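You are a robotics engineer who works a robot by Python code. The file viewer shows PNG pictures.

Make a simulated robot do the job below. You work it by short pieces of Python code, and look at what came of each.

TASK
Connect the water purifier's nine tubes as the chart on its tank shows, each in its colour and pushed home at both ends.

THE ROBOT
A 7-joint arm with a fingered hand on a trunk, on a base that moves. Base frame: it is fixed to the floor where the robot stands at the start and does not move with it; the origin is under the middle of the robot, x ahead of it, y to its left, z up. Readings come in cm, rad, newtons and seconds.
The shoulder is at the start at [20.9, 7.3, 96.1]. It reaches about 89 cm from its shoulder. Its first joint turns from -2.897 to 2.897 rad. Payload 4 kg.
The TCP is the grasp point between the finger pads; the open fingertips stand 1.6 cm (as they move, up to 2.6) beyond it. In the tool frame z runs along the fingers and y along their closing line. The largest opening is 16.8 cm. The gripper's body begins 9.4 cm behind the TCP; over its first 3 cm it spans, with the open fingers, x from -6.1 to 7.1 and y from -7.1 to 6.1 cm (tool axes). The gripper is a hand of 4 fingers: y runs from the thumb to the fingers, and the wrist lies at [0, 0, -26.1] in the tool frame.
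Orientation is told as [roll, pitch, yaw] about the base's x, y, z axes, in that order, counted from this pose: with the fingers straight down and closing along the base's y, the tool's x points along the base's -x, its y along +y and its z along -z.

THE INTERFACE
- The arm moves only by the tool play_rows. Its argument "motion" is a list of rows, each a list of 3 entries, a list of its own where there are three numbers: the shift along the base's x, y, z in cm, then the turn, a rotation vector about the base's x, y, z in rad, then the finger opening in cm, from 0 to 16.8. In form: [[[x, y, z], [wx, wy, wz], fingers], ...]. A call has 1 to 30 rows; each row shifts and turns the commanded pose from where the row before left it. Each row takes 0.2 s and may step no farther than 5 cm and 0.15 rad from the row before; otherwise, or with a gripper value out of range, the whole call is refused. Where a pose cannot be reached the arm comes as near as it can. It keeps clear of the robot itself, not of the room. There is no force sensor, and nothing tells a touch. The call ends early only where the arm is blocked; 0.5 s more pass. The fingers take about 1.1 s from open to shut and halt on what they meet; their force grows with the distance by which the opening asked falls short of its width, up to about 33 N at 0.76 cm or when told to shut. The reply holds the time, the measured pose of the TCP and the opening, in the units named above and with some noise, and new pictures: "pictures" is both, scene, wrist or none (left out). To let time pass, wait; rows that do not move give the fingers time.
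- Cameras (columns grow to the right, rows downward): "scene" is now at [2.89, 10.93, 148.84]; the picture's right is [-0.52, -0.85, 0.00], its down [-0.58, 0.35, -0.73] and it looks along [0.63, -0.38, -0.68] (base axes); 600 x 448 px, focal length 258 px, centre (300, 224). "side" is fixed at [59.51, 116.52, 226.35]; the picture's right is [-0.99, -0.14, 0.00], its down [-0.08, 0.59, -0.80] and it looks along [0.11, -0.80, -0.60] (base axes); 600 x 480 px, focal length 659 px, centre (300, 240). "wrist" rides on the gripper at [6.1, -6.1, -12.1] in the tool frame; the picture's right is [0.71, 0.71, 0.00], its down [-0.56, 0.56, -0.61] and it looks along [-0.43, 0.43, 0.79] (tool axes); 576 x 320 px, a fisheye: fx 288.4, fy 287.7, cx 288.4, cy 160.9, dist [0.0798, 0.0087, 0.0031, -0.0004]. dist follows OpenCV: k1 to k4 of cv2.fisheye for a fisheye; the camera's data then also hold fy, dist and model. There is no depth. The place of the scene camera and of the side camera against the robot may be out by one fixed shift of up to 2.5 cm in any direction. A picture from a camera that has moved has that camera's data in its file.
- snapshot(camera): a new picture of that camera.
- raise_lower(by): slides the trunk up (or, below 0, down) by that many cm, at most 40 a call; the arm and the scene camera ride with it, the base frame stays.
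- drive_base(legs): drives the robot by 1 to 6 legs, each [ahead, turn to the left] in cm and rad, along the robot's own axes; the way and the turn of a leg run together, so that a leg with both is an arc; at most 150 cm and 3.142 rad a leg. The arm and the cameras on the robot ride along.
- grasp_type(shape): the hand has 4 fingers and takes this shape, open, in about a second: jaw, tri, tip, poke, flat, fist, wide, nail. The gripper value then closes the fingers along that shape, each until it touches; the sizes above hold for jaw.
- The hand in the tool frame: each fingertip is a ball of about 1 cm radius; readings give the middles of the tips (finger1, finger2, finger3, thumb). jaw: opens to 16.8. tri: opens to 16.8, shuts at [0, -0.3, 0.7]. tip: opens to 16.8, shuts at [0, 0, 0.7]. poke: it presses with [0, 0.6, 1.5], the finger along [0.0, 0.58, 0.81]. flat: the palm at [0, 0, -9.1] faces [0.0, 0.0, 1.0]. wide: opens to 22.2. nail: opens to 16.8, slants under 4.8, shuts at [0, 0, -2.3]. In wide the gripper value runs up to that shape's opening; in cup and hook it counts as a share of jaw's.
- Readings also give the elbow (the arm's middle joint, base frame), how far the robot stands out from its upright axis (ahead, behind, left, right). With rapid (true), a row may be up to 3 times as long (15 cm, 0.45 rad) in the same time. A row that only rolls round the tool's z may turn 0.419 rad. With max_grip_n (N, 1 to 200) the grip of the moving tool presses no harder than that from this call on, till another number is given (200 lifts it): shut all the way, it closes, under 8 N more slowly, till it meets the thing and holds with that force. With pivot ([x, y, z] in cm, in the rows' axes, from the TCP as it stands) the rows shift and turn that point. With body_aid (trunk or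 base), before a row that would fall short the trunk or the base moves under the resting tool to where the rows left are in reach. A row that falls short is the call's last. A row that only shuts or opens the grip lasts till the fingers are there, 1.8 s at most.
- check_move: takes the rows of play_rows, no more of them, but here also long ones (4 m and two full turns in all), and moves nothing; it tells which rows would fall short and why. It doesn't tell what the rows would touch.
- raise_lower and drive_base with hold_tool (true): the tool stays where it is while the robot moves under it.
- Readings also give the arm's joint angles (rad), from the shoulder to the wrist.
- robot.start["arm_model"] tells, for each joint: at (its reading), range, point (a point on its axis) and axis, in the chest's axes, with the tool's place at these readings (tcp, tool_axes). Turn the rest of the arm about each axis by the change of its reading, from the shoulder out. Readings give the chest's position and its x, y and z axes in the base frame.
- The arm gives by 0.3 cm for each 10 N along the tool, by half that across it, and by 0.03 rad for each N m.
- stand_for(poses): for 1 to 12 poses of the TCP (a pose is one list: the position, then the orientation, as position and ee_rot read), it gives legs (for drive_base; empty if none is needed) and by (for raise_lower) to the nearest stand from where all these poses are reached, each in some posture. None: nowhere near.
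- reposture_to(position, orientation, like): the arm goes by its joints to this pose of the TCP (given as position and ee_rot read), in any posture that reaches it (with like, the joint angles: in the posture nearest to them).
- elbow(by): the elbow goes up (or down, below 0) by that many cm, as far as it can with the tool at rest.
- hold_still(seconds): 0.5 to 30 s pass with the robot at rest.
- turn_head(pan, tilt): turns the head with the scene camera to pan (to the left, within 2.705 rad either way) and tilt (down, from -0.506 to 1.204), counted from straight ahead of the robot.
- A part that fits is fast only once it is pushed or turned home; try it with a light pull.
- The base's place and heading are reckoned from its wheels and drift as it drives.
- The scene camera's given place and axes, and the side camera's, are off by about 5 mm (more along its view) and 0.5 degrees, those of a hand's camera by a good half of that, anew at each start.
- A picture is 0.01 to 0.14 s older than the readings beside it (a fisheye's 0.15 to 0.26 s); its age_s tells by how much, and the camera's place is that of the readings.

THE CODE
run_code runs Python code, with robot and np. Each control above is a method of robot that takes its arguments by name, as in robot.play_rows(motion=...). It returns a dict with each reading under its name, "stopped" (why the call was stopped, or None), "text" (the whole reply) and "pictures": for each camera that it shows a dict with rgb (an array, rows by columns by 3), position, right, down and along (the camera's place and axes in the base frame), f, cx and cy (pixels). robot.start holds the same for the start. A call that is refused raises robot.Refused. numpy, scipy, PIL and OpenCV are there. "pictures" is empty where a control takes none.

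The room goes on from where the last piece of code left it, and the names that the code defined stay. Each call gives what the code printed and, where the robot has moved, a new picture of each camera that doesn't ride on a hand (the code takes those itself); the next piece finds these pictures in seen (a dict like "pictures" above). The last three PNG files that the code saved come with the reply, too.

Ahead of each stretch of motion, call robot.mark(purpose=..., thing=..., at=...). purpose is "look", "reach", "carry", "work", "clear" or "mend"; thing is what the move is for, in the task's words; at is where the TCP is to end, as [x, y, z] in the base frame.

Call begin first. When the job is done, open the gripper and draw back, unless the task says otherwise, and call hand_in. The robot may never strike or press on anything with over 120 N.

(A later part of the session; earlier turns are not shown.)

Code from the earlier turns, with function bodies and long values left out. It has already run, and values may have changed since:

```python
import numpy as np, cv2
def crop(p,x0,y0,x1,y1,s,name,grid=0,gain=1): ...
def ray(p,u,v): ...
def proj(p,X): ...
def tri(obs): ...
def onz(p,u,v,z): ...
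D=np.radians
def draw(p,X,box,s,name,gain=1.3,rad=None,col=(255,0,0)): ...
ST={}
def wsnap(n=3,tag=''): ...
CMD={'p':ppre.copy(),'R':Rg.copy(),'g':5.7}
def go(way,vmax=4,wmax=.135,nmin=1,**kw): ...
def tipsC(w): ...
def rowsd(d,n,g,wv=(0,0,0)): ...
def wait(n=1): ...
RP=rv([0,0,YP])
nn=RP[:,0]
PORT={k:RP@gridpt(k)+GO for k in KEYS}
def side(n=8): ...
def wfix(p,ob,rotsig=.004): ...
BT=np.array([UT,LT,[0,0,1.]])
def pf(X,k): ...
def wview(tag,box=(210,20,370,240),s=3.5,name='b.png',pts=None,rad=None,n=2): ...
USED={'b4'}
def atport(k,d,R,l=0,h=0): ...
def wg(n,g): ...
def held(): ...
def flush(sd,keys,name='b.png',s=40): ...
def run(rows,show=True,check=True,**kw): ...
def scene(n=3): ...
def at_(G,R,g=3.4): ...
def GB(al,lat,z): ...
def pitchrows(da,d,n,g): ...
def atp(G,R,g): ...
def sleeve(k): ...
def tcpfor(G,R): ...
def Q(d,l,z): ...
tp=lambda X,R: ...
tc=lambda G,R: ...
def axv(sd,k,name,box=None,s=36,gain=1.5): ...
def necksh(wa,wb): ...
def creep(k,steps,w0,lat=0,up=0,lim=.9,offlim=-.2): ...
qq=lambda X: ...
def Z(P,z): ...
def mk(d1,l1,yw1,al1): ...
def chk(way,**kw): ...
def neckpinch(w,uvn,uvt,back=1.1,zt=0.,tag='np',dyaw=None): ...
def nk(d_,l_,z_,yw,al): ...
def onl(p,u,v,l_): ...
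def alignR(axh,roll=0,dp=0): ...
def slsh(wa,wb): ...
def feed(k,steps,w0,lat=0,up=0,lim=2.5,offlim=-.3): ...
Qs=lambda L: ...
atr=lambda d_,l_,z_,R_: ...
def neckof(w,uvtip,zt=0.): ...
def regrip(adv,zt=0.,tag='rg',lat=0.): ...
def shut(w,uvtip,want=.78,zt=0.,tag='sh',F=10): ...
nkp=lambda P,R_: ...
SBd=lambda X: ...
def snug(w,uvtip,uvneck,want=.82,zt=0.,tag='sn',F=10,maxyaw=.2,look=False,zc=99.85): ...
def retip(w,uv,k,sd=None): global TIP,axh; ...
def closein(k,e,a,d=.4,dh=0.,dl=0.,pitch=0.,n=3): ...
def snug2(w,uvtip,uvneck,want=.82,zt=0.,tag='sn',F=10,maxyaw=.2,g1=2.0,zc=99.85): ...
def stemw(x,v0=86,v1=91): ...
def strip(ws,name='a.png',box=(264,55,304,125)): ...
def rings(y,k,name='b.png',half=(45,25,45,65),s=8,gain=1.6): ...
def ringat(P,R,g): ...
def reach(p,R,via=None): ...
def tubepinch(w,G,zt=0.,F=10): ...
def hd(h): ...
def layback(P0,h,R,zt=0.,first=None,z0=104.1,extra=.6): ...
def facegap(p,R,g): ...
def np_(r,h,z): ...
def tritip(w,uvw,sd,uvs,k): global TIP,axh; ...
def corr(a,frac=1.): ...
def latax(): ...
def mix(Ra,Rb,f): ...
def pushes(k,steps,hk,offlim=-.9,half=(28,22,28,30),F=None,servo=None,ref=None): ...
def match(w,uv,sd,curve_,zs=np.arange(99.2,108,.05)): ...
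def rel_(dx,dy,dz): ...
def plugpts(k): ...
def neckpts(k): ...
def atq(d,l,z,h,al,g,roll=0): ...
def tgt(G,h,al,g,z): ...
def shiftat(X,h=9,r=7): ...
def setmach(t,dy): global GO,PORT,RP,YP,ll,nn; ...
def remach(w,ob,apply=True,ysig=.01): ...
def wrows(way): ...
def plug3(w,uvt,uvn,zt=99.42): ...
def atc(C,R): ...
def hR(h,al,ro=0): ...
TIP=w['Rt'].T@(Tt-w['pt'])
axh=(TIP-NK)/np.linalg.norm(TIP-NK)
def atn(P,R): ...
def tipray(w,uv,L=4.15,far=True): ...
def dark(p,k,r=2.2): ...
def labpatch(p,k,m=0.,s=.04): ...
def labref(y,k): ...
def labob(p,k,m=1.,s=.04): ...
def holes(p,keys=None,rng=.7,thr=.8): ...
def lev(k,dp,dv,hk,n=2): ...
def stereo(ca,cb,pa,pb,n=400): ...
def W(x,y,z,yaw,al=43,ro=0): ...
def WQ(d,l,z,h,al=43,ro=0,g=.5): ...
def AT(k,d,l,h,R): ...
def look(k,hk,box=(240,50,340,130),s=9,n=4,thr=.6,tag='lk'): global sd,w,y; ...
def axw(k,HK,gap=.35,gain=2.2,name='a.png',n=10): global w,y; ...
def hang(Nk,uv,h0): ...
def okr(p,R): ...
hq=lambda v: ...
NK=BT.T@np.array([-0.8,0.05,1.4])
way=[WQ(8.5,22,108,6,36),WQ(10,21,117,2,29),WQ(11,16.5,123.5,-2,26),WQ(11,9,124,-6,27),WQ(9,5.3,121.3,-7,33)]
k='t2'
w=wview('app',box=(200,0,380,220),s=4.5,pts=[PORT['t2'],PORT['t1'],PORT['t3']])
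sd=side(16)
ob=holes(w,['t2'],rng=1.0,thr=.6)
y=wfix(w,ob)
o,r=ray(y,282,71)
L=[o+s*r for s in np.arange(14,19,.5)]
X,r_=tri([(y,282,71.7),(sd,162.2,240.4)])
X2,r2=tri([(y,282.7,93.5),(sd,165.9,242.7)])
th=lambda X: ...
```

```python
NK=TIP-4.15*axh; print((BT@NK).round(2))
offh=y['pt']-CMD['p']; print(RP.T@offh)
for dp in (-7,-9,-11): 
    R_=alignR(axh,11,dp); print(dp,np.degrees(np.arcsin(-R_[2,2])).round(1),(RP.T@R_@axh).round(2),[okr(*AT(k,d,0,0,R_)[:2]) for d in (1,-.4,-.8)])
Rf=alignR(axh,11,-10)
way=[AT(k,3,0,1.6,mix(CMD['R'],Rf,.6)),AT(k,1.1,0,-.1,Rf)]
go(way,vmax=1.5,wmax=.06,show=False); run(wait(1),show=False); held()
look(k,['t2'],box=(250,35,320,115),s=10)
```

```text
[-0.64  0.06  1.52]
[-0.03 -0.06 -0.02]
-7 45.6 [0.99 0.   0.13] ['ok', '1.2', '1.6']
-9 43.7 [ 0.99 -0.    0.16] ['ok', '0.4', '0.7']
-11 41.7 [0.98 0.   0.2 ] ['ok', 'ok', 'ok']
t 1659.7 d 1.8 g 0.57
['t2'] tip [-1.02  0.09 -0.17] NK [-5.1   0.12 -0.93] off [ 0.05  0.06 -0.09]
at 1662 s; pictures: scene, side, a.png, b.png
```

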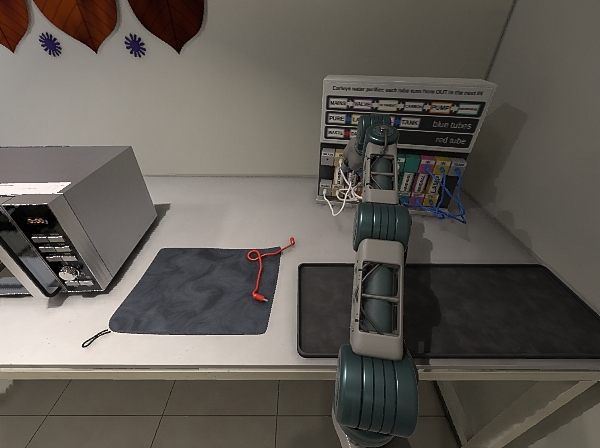

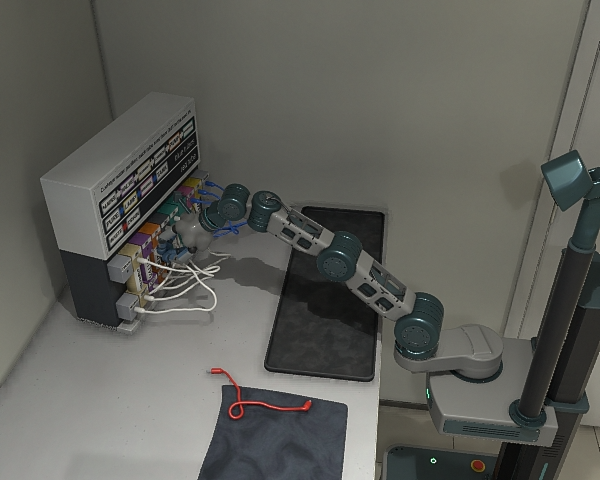

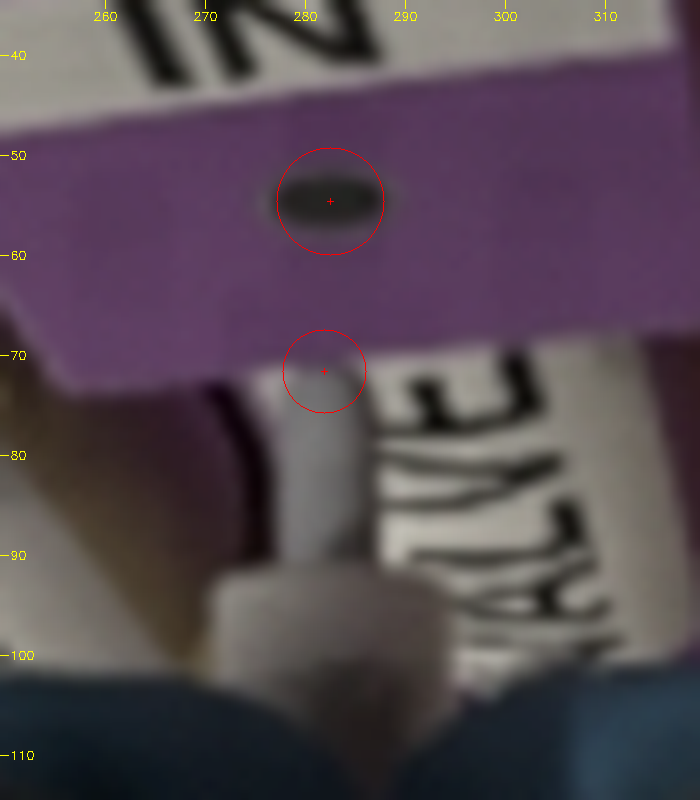

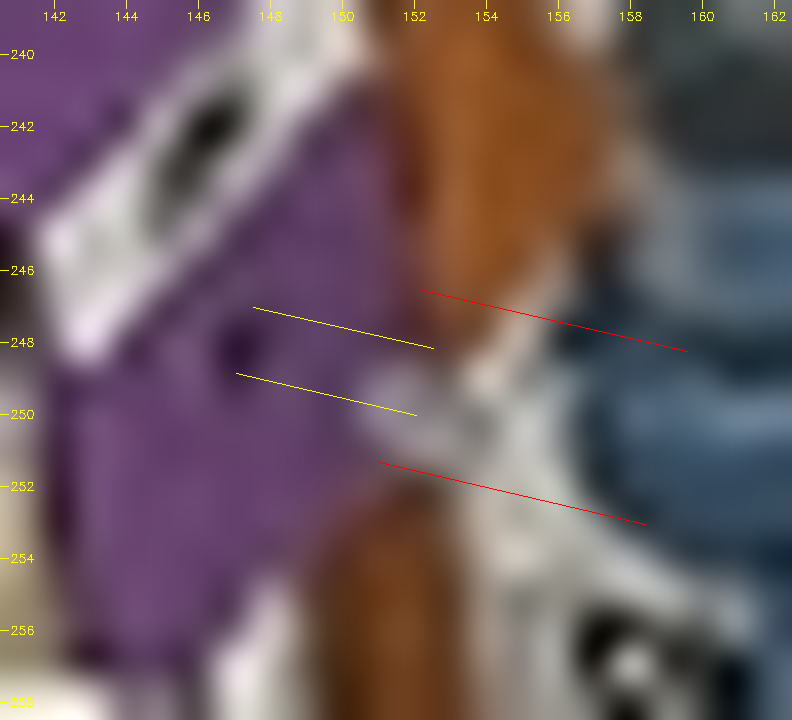

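```python
robot.mark(purpose='work',thing='white plug into VALVE IN',at=[float(x) for x in atport(k,-1.35,Rf)])
labref(y,k); HK=['L'+k]
run(rowsd(RP@np.array([.55,-.09,.14]),1,.5)+wait(1),show=False,check=False)
w=wsnap(2,'f0'); w1=feed(k,[.3,.3,.3],w)
ob=holes(w1,HK,thr=.6); y=wfix(w1,ob) if ob else w1; print(ob.keys(),pf(y['pt']+y['Rt']@TIP,k),pf(y['pt']+y['Rt']@NK,k))
sd=side(12); axv(sd,k,'b.png')
```

```text
step 0.3 shift (np.float64(-0.4), np.float64(0.0), 0.81) d 1.75 off [-0.05 -0.09 -0.13] tip [-0.27 -0.14 -0.08]
step 0.3 shift (np.float64(-0.6), np.float64(0.2), 0.66) d 1.75 off [-0.02 -0.09 -0.03] tip [ 0.06 -0.14  0.02]
step 0.3 shift (np.float64(-3.2), np.float64(0.8), 0.68) d 1.75 off [-0.07 -0.02 -0.1 ] tip [ 0.31 -0.07 -0.05]
dict_keys(['t2']) [ 0.36 -0.29 -0.07] [-3.72 -0.27 -0.82]
at 1667 s; pictures: scene, side, a.png, b.png
```

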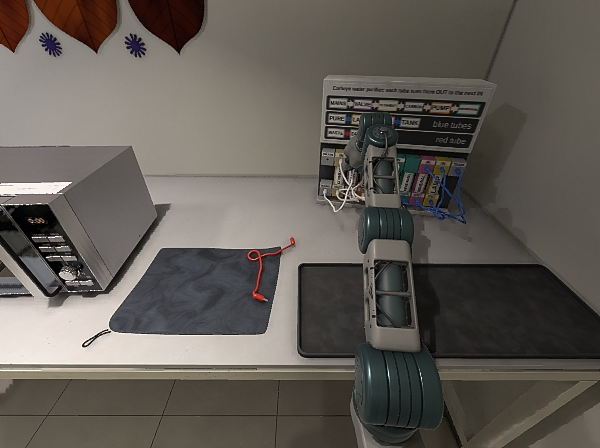

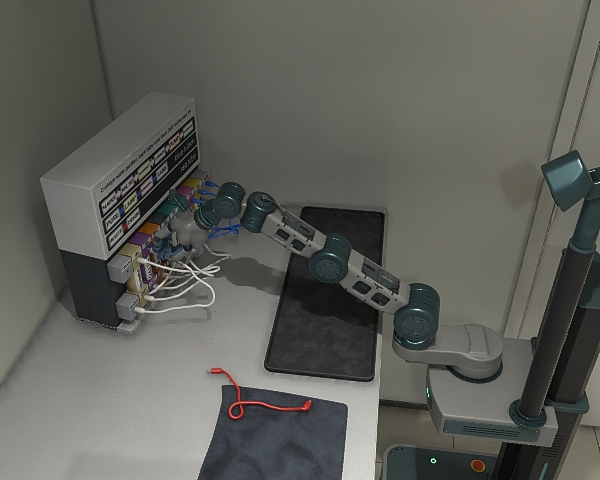

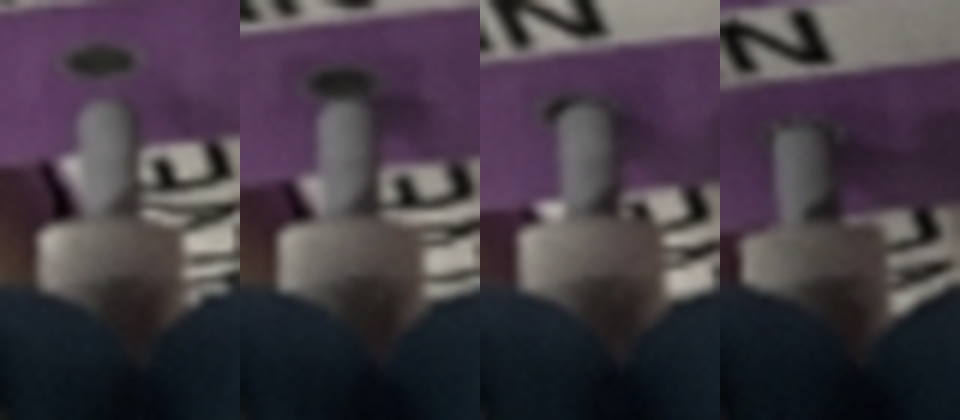

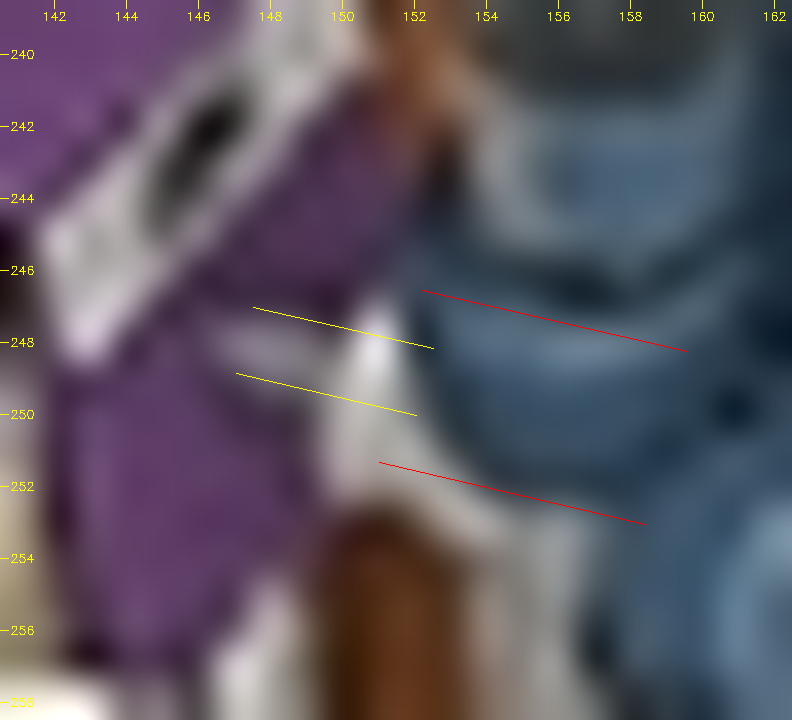

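```python
y=lev(k,1.5,[.28,.18,.35],HK,n=2)
y=lev(k,2.5,[.2,.08,.48],HK,n=2)
axw(k,HK,gap=.6); sd=side(12); axv(sd,k,'b.png')
```

```text
1 NK [-3.54  0.17 -0.27] off [-0.11  0.01  0.08] d 1.75
1 NK [-3.31  0.13  0.13] off [-0.09 -0.1  -0.  ] d 1.64
['t2'] [-3.31  0.13  0.13] [array([-2.87, -1.16,  1.62]), array([-4.18, -0.78,  0.47]), array([-4.01,  0.85,  0.62]), array([-3.02,  0.58,  1.89])] [-0.09 -0.1  -0.  ]
at 1669 s; pictures: scene, side, a.png, b.png
```

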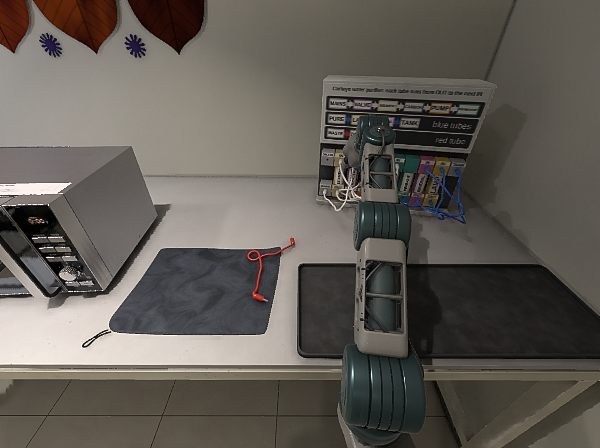

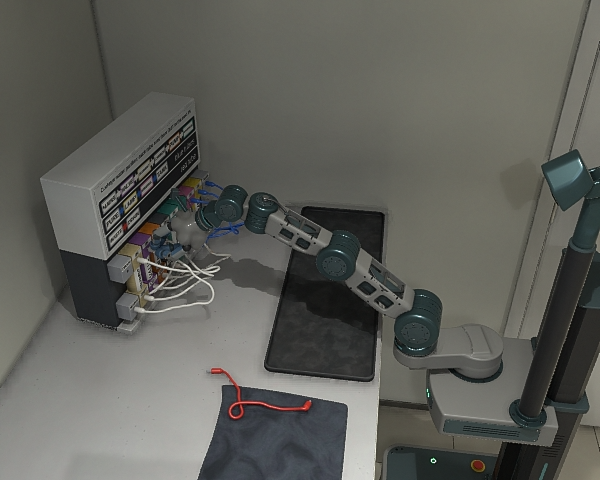

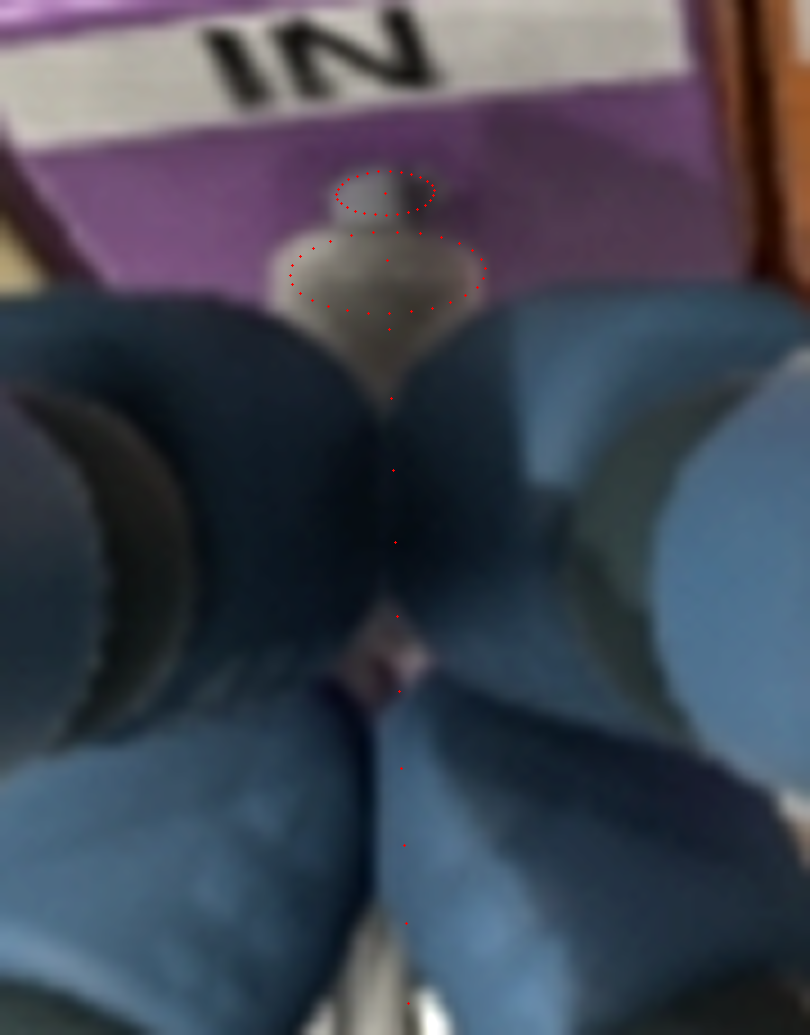

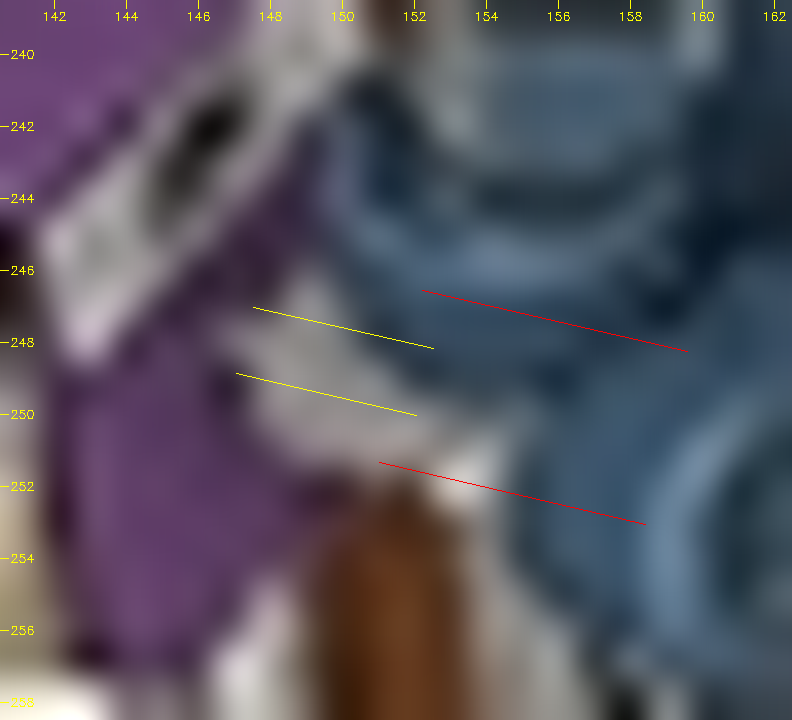

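```python
print(okr(CMD['p']+1.2*nn,CMD['R']))
y=pushes(k,[.22,.22,.22,.2],HK,offlim=-.8,F=28,servo=(-.02,.05),ref=NK)
sd=side(12); axv(sd,k,'b.png')
```

```text
ok
0 1 pt [-3.31  0.13  0.13] off [-0.09 -0.1  -0.  ] d 1.64 0.59
0.22 1 pt [-3.22  0.03  0.17] off [-0.21 -0.07  0.11] d 1.73 0.59
0.22 1 pt [-3.18  0.03  0.07] off [-0.39 -0.02  0.12] d 1.73 0.53
0.22 1 pt [-3.03  0.02  0.1 ] off [-0.45  0.01  0.16] d 1.73 0.52
0.2 1 pt [-2.86  0.   -0.08] off [-0.48  0.03  0.03] d 1.73 0.51
at 1672 s; pictures: scene, side, a.png, b.png
```

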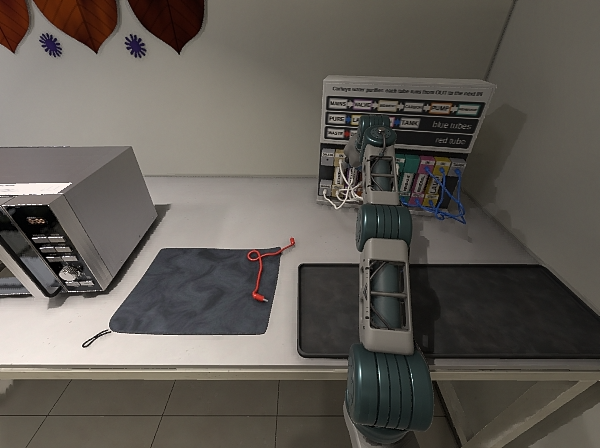

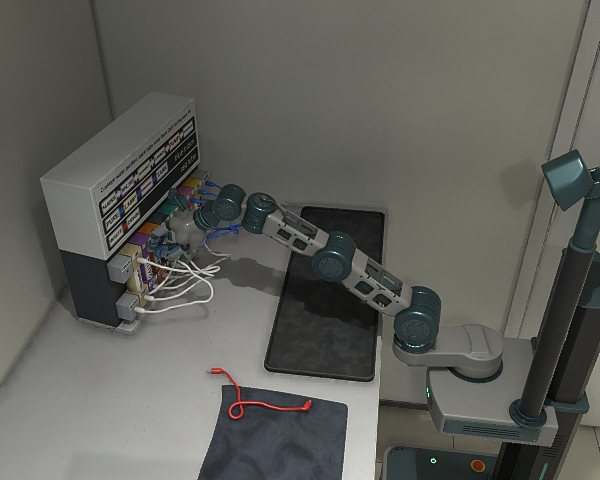

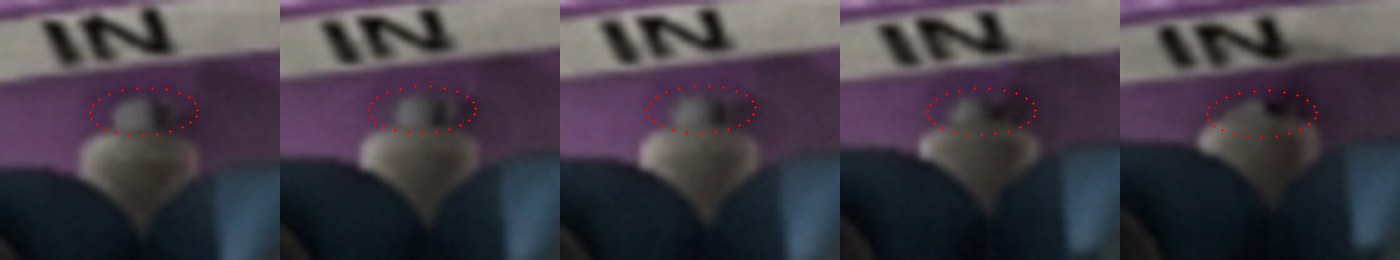

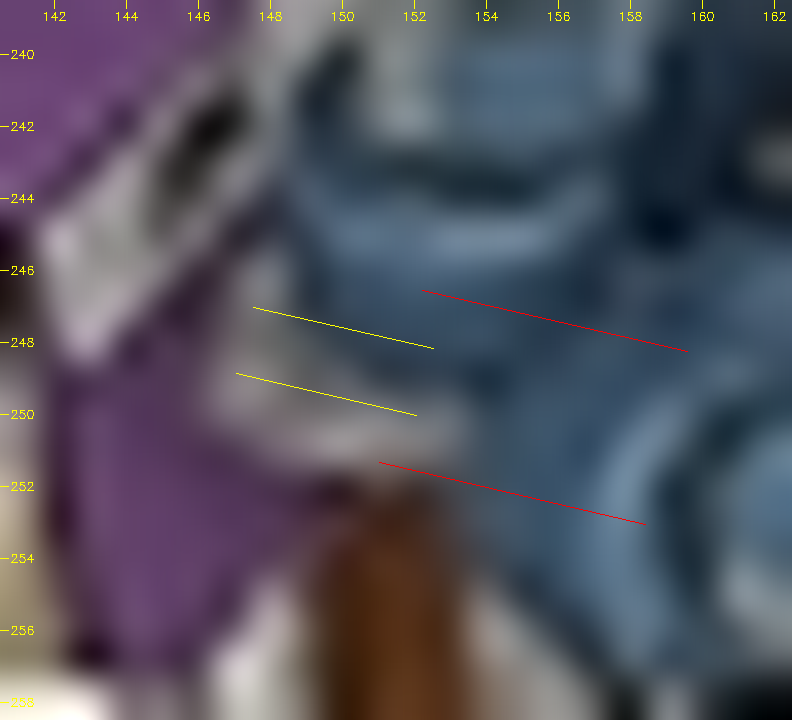

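```python
print(okr(CMD['p']+.7*nn,CMD['R']))
y=pushes(k,[.2,.2,.15],HK,offlim=-.8,F=28,servo=(-.02,.0),ref=NK)
sd=side(12); axv(sd,k,'b.png')
```

```text
ok
0 1 pt [-2.86  0.   -0.08] off [-0.48  0.03  0.03] d 1.73 0.51
0.2 1 pt [-2.58 -0.07 -0.  ] off [-0.4  -0.02  0.04] d 1.73 0.52
0.2 1 pt [-2.53 -0.09  0.06] off [-0.55 -0.08  0.1 ] d 1.74 0.59
0.15 1 pt [-2.52 -0.08  0.03] off [-0.7  -0.14  0.13] d 1.74 0.59
at 1674 s; pictures: scene, side, a.png, b.png
```

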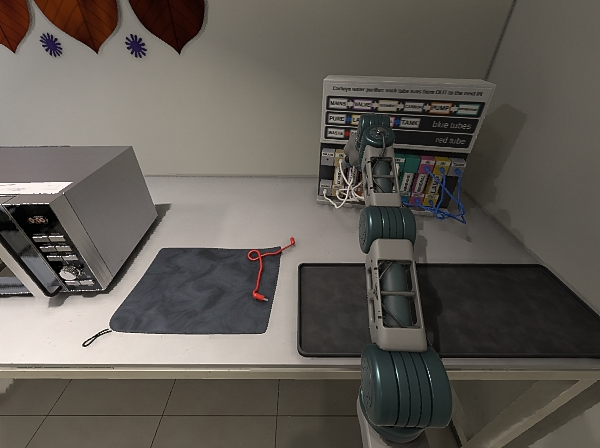

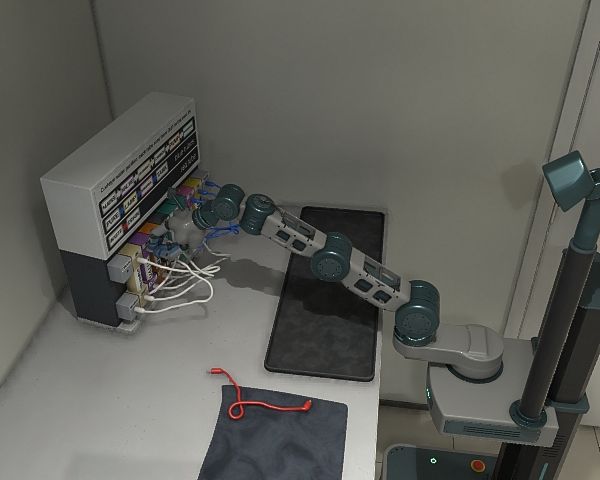

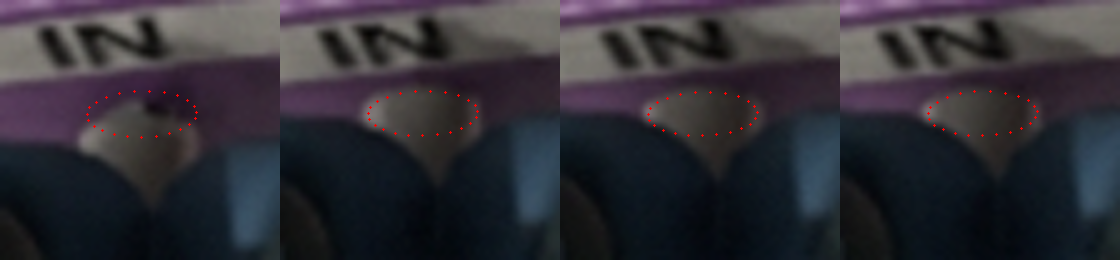

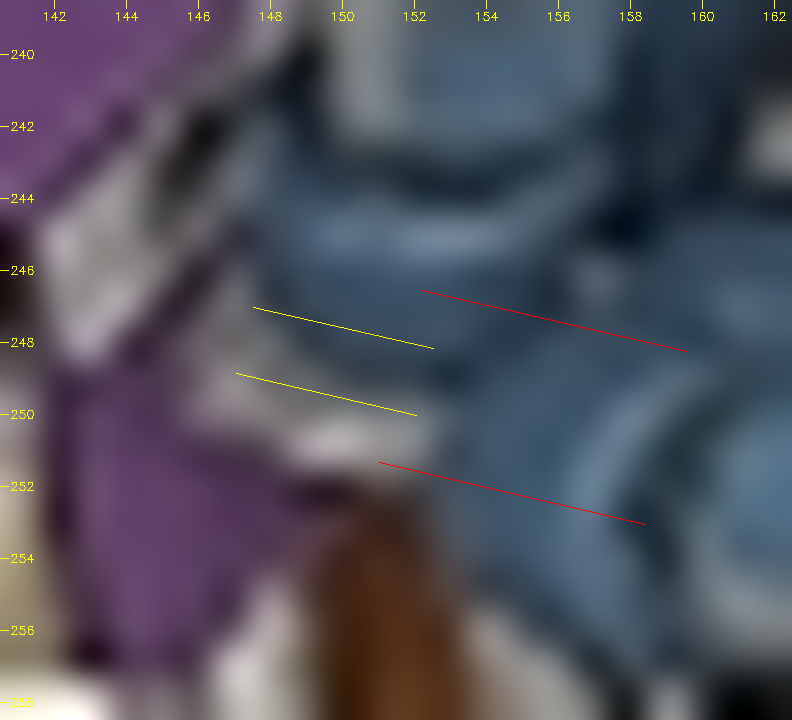

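```python
y=pushes(k,[-.85,-.5],HK,offlim=-.85,F=8,ref=NK)
robot.mark(purpose='clear',thing='white plug in VALVE IN',at=[float(x) for x in CMD['p']-6*nn+[0,0,5]])
R=CMD['R']; p=CMD['p'].copy()
run(rowsd(-.3*nn,1,3.2)+wg(1,3.2)+rowsd(-1.8*nn+[0,0,1.3],1,3.2)+rowsd(-2.6*nn+[0,0,1.9],1,3.2,-latax()*D(3))+rowsd(-2.6*nn+[0,0,1.5],1,3.2,-latax()*D(3)),show=False,max_grip_n=12)
sd=side(16); flush(sd,['t2','b0','t1','t3'],'b.png'); USED.add('t2')
crop(sd,110,180,330,430,4.2,'c.png',10,1.2)
```

```text
0 1 pt [-2.52 -0.08  0.03] off [-0.7  -0.14  0.13] d 1.74 0.59
-0.85 1 pt [-2.66 -0.12 -0.19] off [-0.   -0.17 -0.1 ] d 1.74 0.58
-0.5 1 pt [-2.85 -0.14 -0.1 ] off [ 0.3  -0.19 -0.02] d 1.68 0.53
at 1677 s; pictures: scene, side, a.png, b.png, c.png
```

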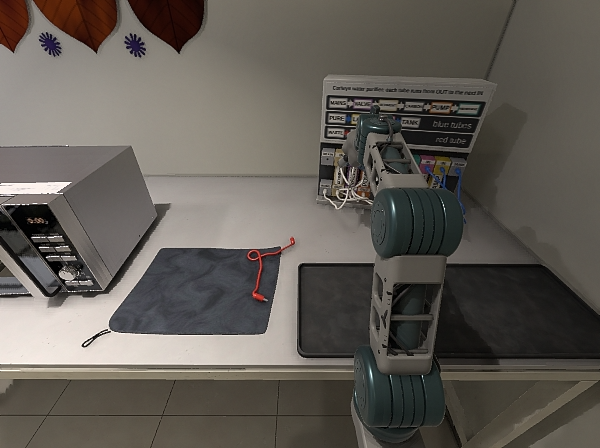

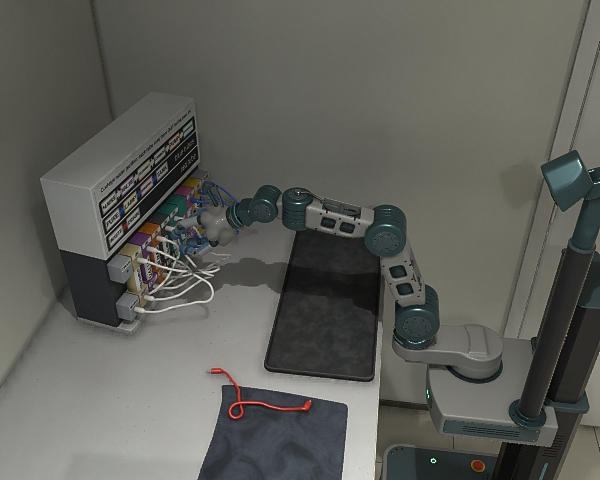

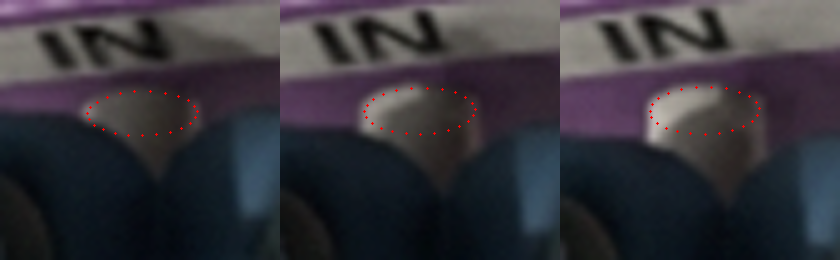

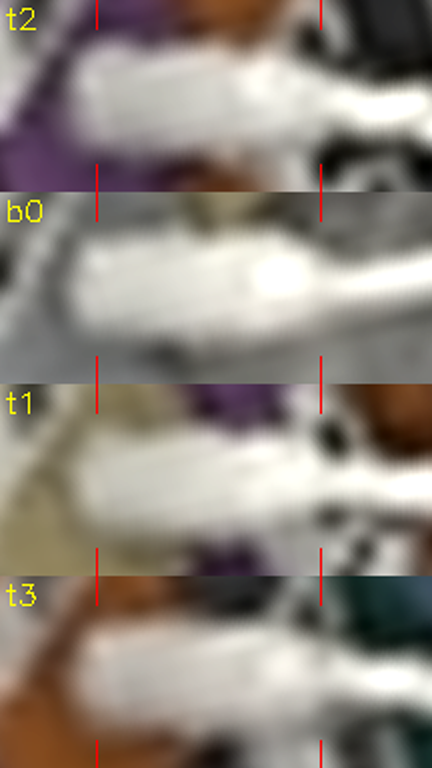

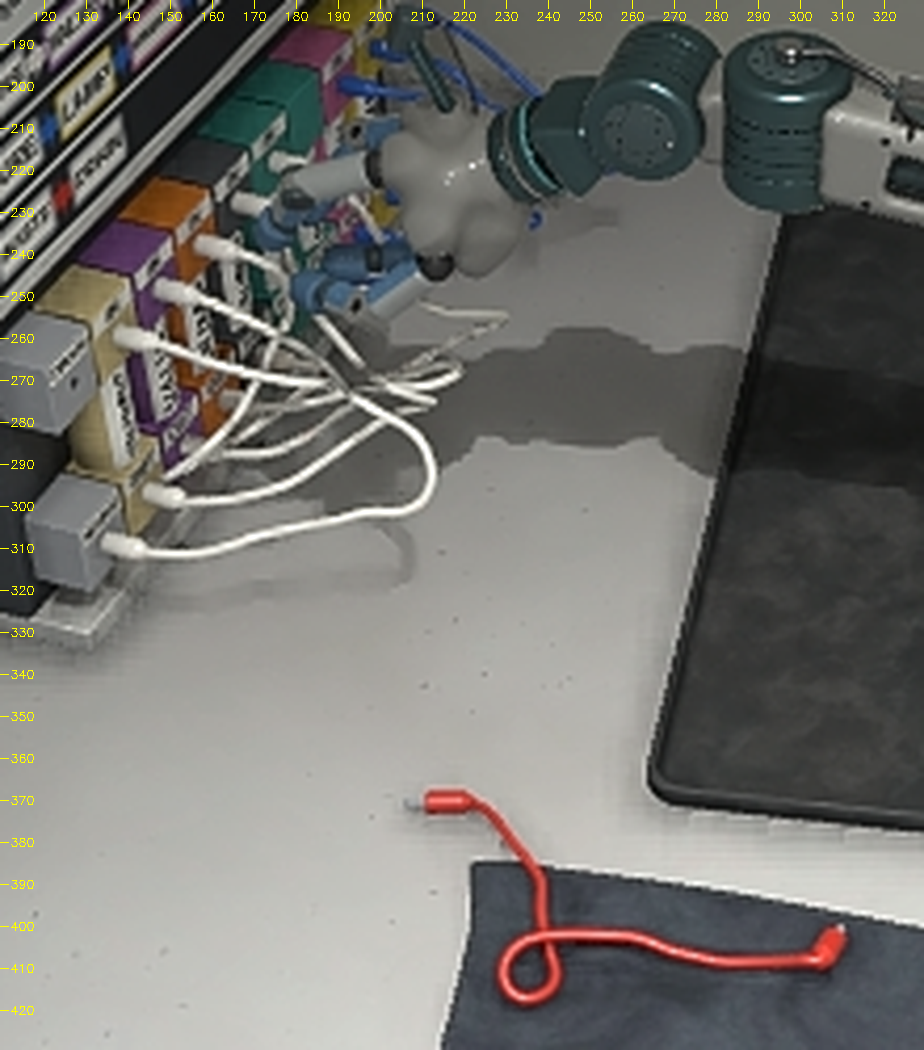

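```python
crop(sd,200,355,320,430,9,'a.png',5,1.2)
sc=scene(6); crop(sc,235,225,310,315,10,'b.png',5,1.2)
uv=[(221,370),(226,373),(231,379.5),(236,386),(238.3,390),(238.3,397),(239,404),(241,410),(240.5,415),(236,417.7),(231,416),(229,411),(231,405.5),(236,402.7),(245,402),(259,402.3),(266,404.5),(274,407),(283,408.3),(295,408.3),(305,408.3)]
X=np.array([onz(sd,*u,99.55) for u in uv]); print(np.linalg.norm(np.diff(X,axis=0),axis=1).sum()); print(qq(X).tolist())
```

```text
39.85683472540494
[[27.73, 21.74, 99.55], [29.34, 22.22, 99.55], [31.4, 23.75, 99.55], [33.41, 25.24, 99.55], [34.45, 26.2, 99.55], [35.33, 28.19, 99.55], [36.34, 30.08, 99.55], [37.51, 31.56, 99.55], [37.99, 32.94, 99.55], [37.31, 34.01, 99.55], [36.0, 33.96, 99.55], [34.96, 32.78, 99.55], [34.73, 31.14, 99.55], [35.51, 29.97, 99.55], [37.46, 29.05, 99.55], [40.65, 28.01, 99.55], [42.48, 28.06, 99.55], [44.55, 28.11, 99.55], [46.7, 27.75, 99.55], [49.38, 26.8, 99.55], [51.62, 26.0, 99.55]]
at 1677 s; pictures: a.png, b.png
```

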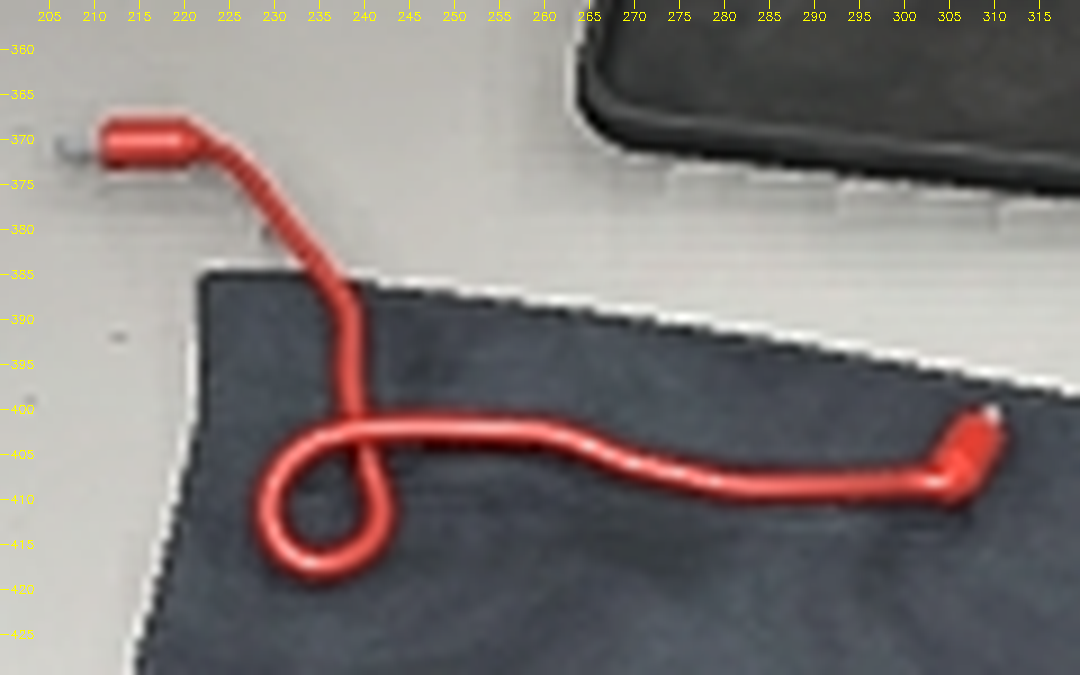

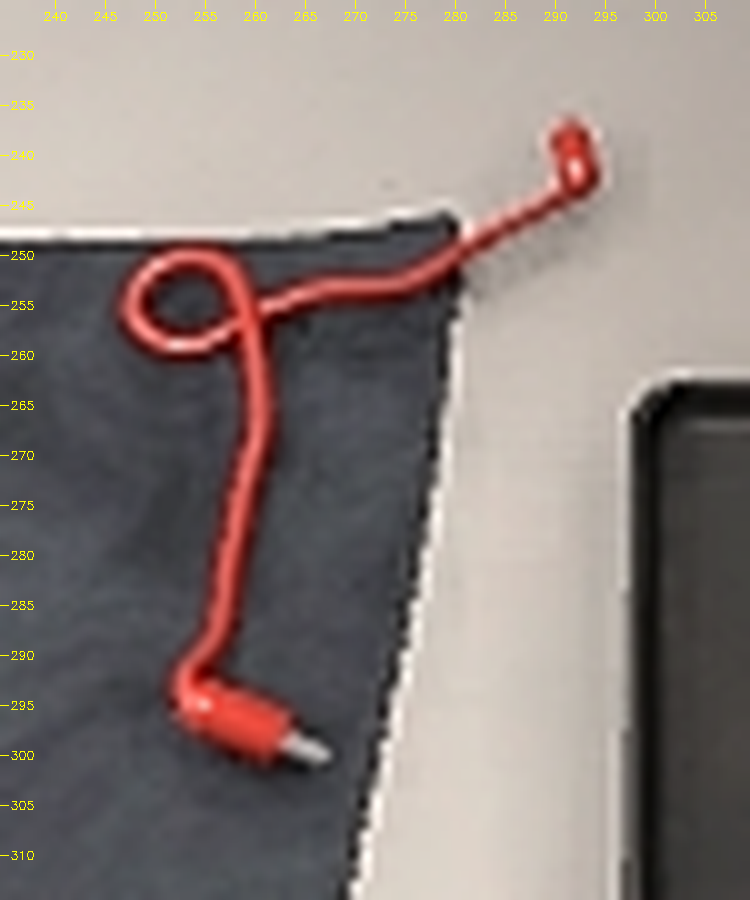

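```python
print('fit',[ (k_,(proj(sc,PORT[k_])).round(1)) for k_ in ('t0','b0')])
for nm,us,uc in (('sleeve front',(211,370.5),(291.2,238)),('neck',(222.5,370),(292.2,243.2)),('tube',(231,379.5),(286.5,246.3)),('tube2',(238,389),(276,252.5)),('B neck',(305,408.3),(253.5,293.5)),('B tip',(310,400),(267,300))):
    X,r_=tri([(sd,*us),(sc,*uc)]); print(nm,X.round(2),qq(X),r_)
for ro in (-45,-25,0,20,30): print('t0',ro,[(al,okr(atn(PORT['t0']-2.3*nn,hR(0,al,ro)),hR(0,al,ro))) for al in (30,34,37,40,44)])
for ro in (0,20,30): print('b5',ro,[(al,okr(atn(PORT['b5']-2.3*nn,hR(0,al,ro)),hR(0,al,ro))) for al in (40,45,50,55)])
```

```text
fit [('t0', array([327.7, 158.5])), ('b0', array([325.5, 189.5]))]
sleeve front [94.37  7.22 99.95] [[25.73 23.17 99.95]] [0.12, 0.12]
neck [ 91.5    6.81 100.07] [[ 28.46  22.16 100.07]] [0.15, 0.15]
tube [ 89.14   8.95 100.09] [[ 31.22  23.77 100.09]] [0.44, 0.44]
tube2 [ 86.59  12.01 100.05] [[ 34.35  26.23 100.05]] [0.11, 0.11]
B neck [ 69.53  16.62 101.12] [[ 51.99  27.18 101.12]] [0.04, 0.04]
B tip [68.67 13.03 99.76] [[52.08 23.48 99.76]] [0.1, 0.1]
t0 -45 [(30, '5.9'), (34, '7.4'), (37, '8.3'), (40, '9.0'), (44, '9.7')]
t0 -25 [(30, '3.9'), (34, '5.8'), (37, '6.7'), (40, '7.5'), (44, '8.5')]
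t0 0 [(30, 'ok'), (34, '2.1'), (37, '3.5'), (40, '4.7'), (44, '5.8')]
t0 20 [(30, 'ok'), (34, 'ok'), (37, 'ok'), (40, '1.2'), (44, '3.2')]
t0 30 [(30, 'ok'), (34, 'ok'), (37, 'ok'), (40, '0.9'), (44, '2.7')]
b5 0 [(40, 'ok'), (45, 'ok'), (50, 'ok'), (55, '1.2')]
b5 20 [(40, 'ok'), (45, 'ok'), (50, 'ok'), (55, '4.3')]
b5 30 [(40, 'ok'), (45, 'ok'), (50, '2.3'), (55, '6.3')]
at 1677 s; pictures: scene, side
```

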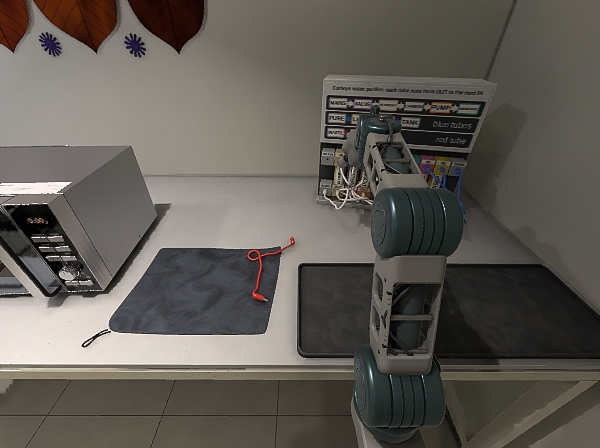

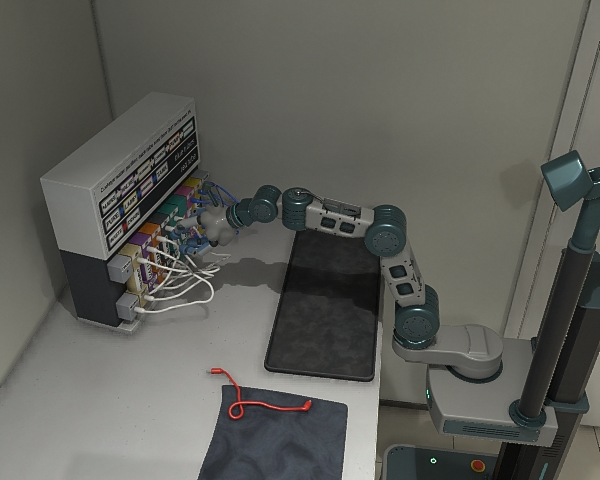

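```python
off=np.array([-.05,0,0]); NA=Q(28.4,22.1,99.8); G=NA-.6*hd(-18)
way=[tgt(Q(19,12,0),-8,38,3.2,123),tgt(Q(27,20,0),-15,44,3.2,110),tgt(G,-18,46,3.2,101.9)]
print(chk(way))
robot.mark(purpose='reach',thing='red tube, first plug',at=[float(x) for x in way[-1][0]-[0,0,2]])
go(way,vmax=3.5,wmax=.1); run(wait(1),show=False)
w=wview('hov',box=(200,40,400,300),s=4,pts=[G,NA])
sd=side(16); sc=scene(8); crop(sc,310,140,480,240,7,'a.png',10,1.4); crop(sd,125,170,275,330,7,'c.png',10,1.25)
```

```text
ok
t 1679.7 p [91.56, 6.61, 103.44] e [-0.599, 0.518, 1.67] g 3.14 q [-0.595, -0.016, 0.415, 1.691, 0.794, 0.485, 2.904] chest [21.51, -11.03, 110.11]
at 1680 s; pictures: scene, side, b.png, a.png, c.png
```

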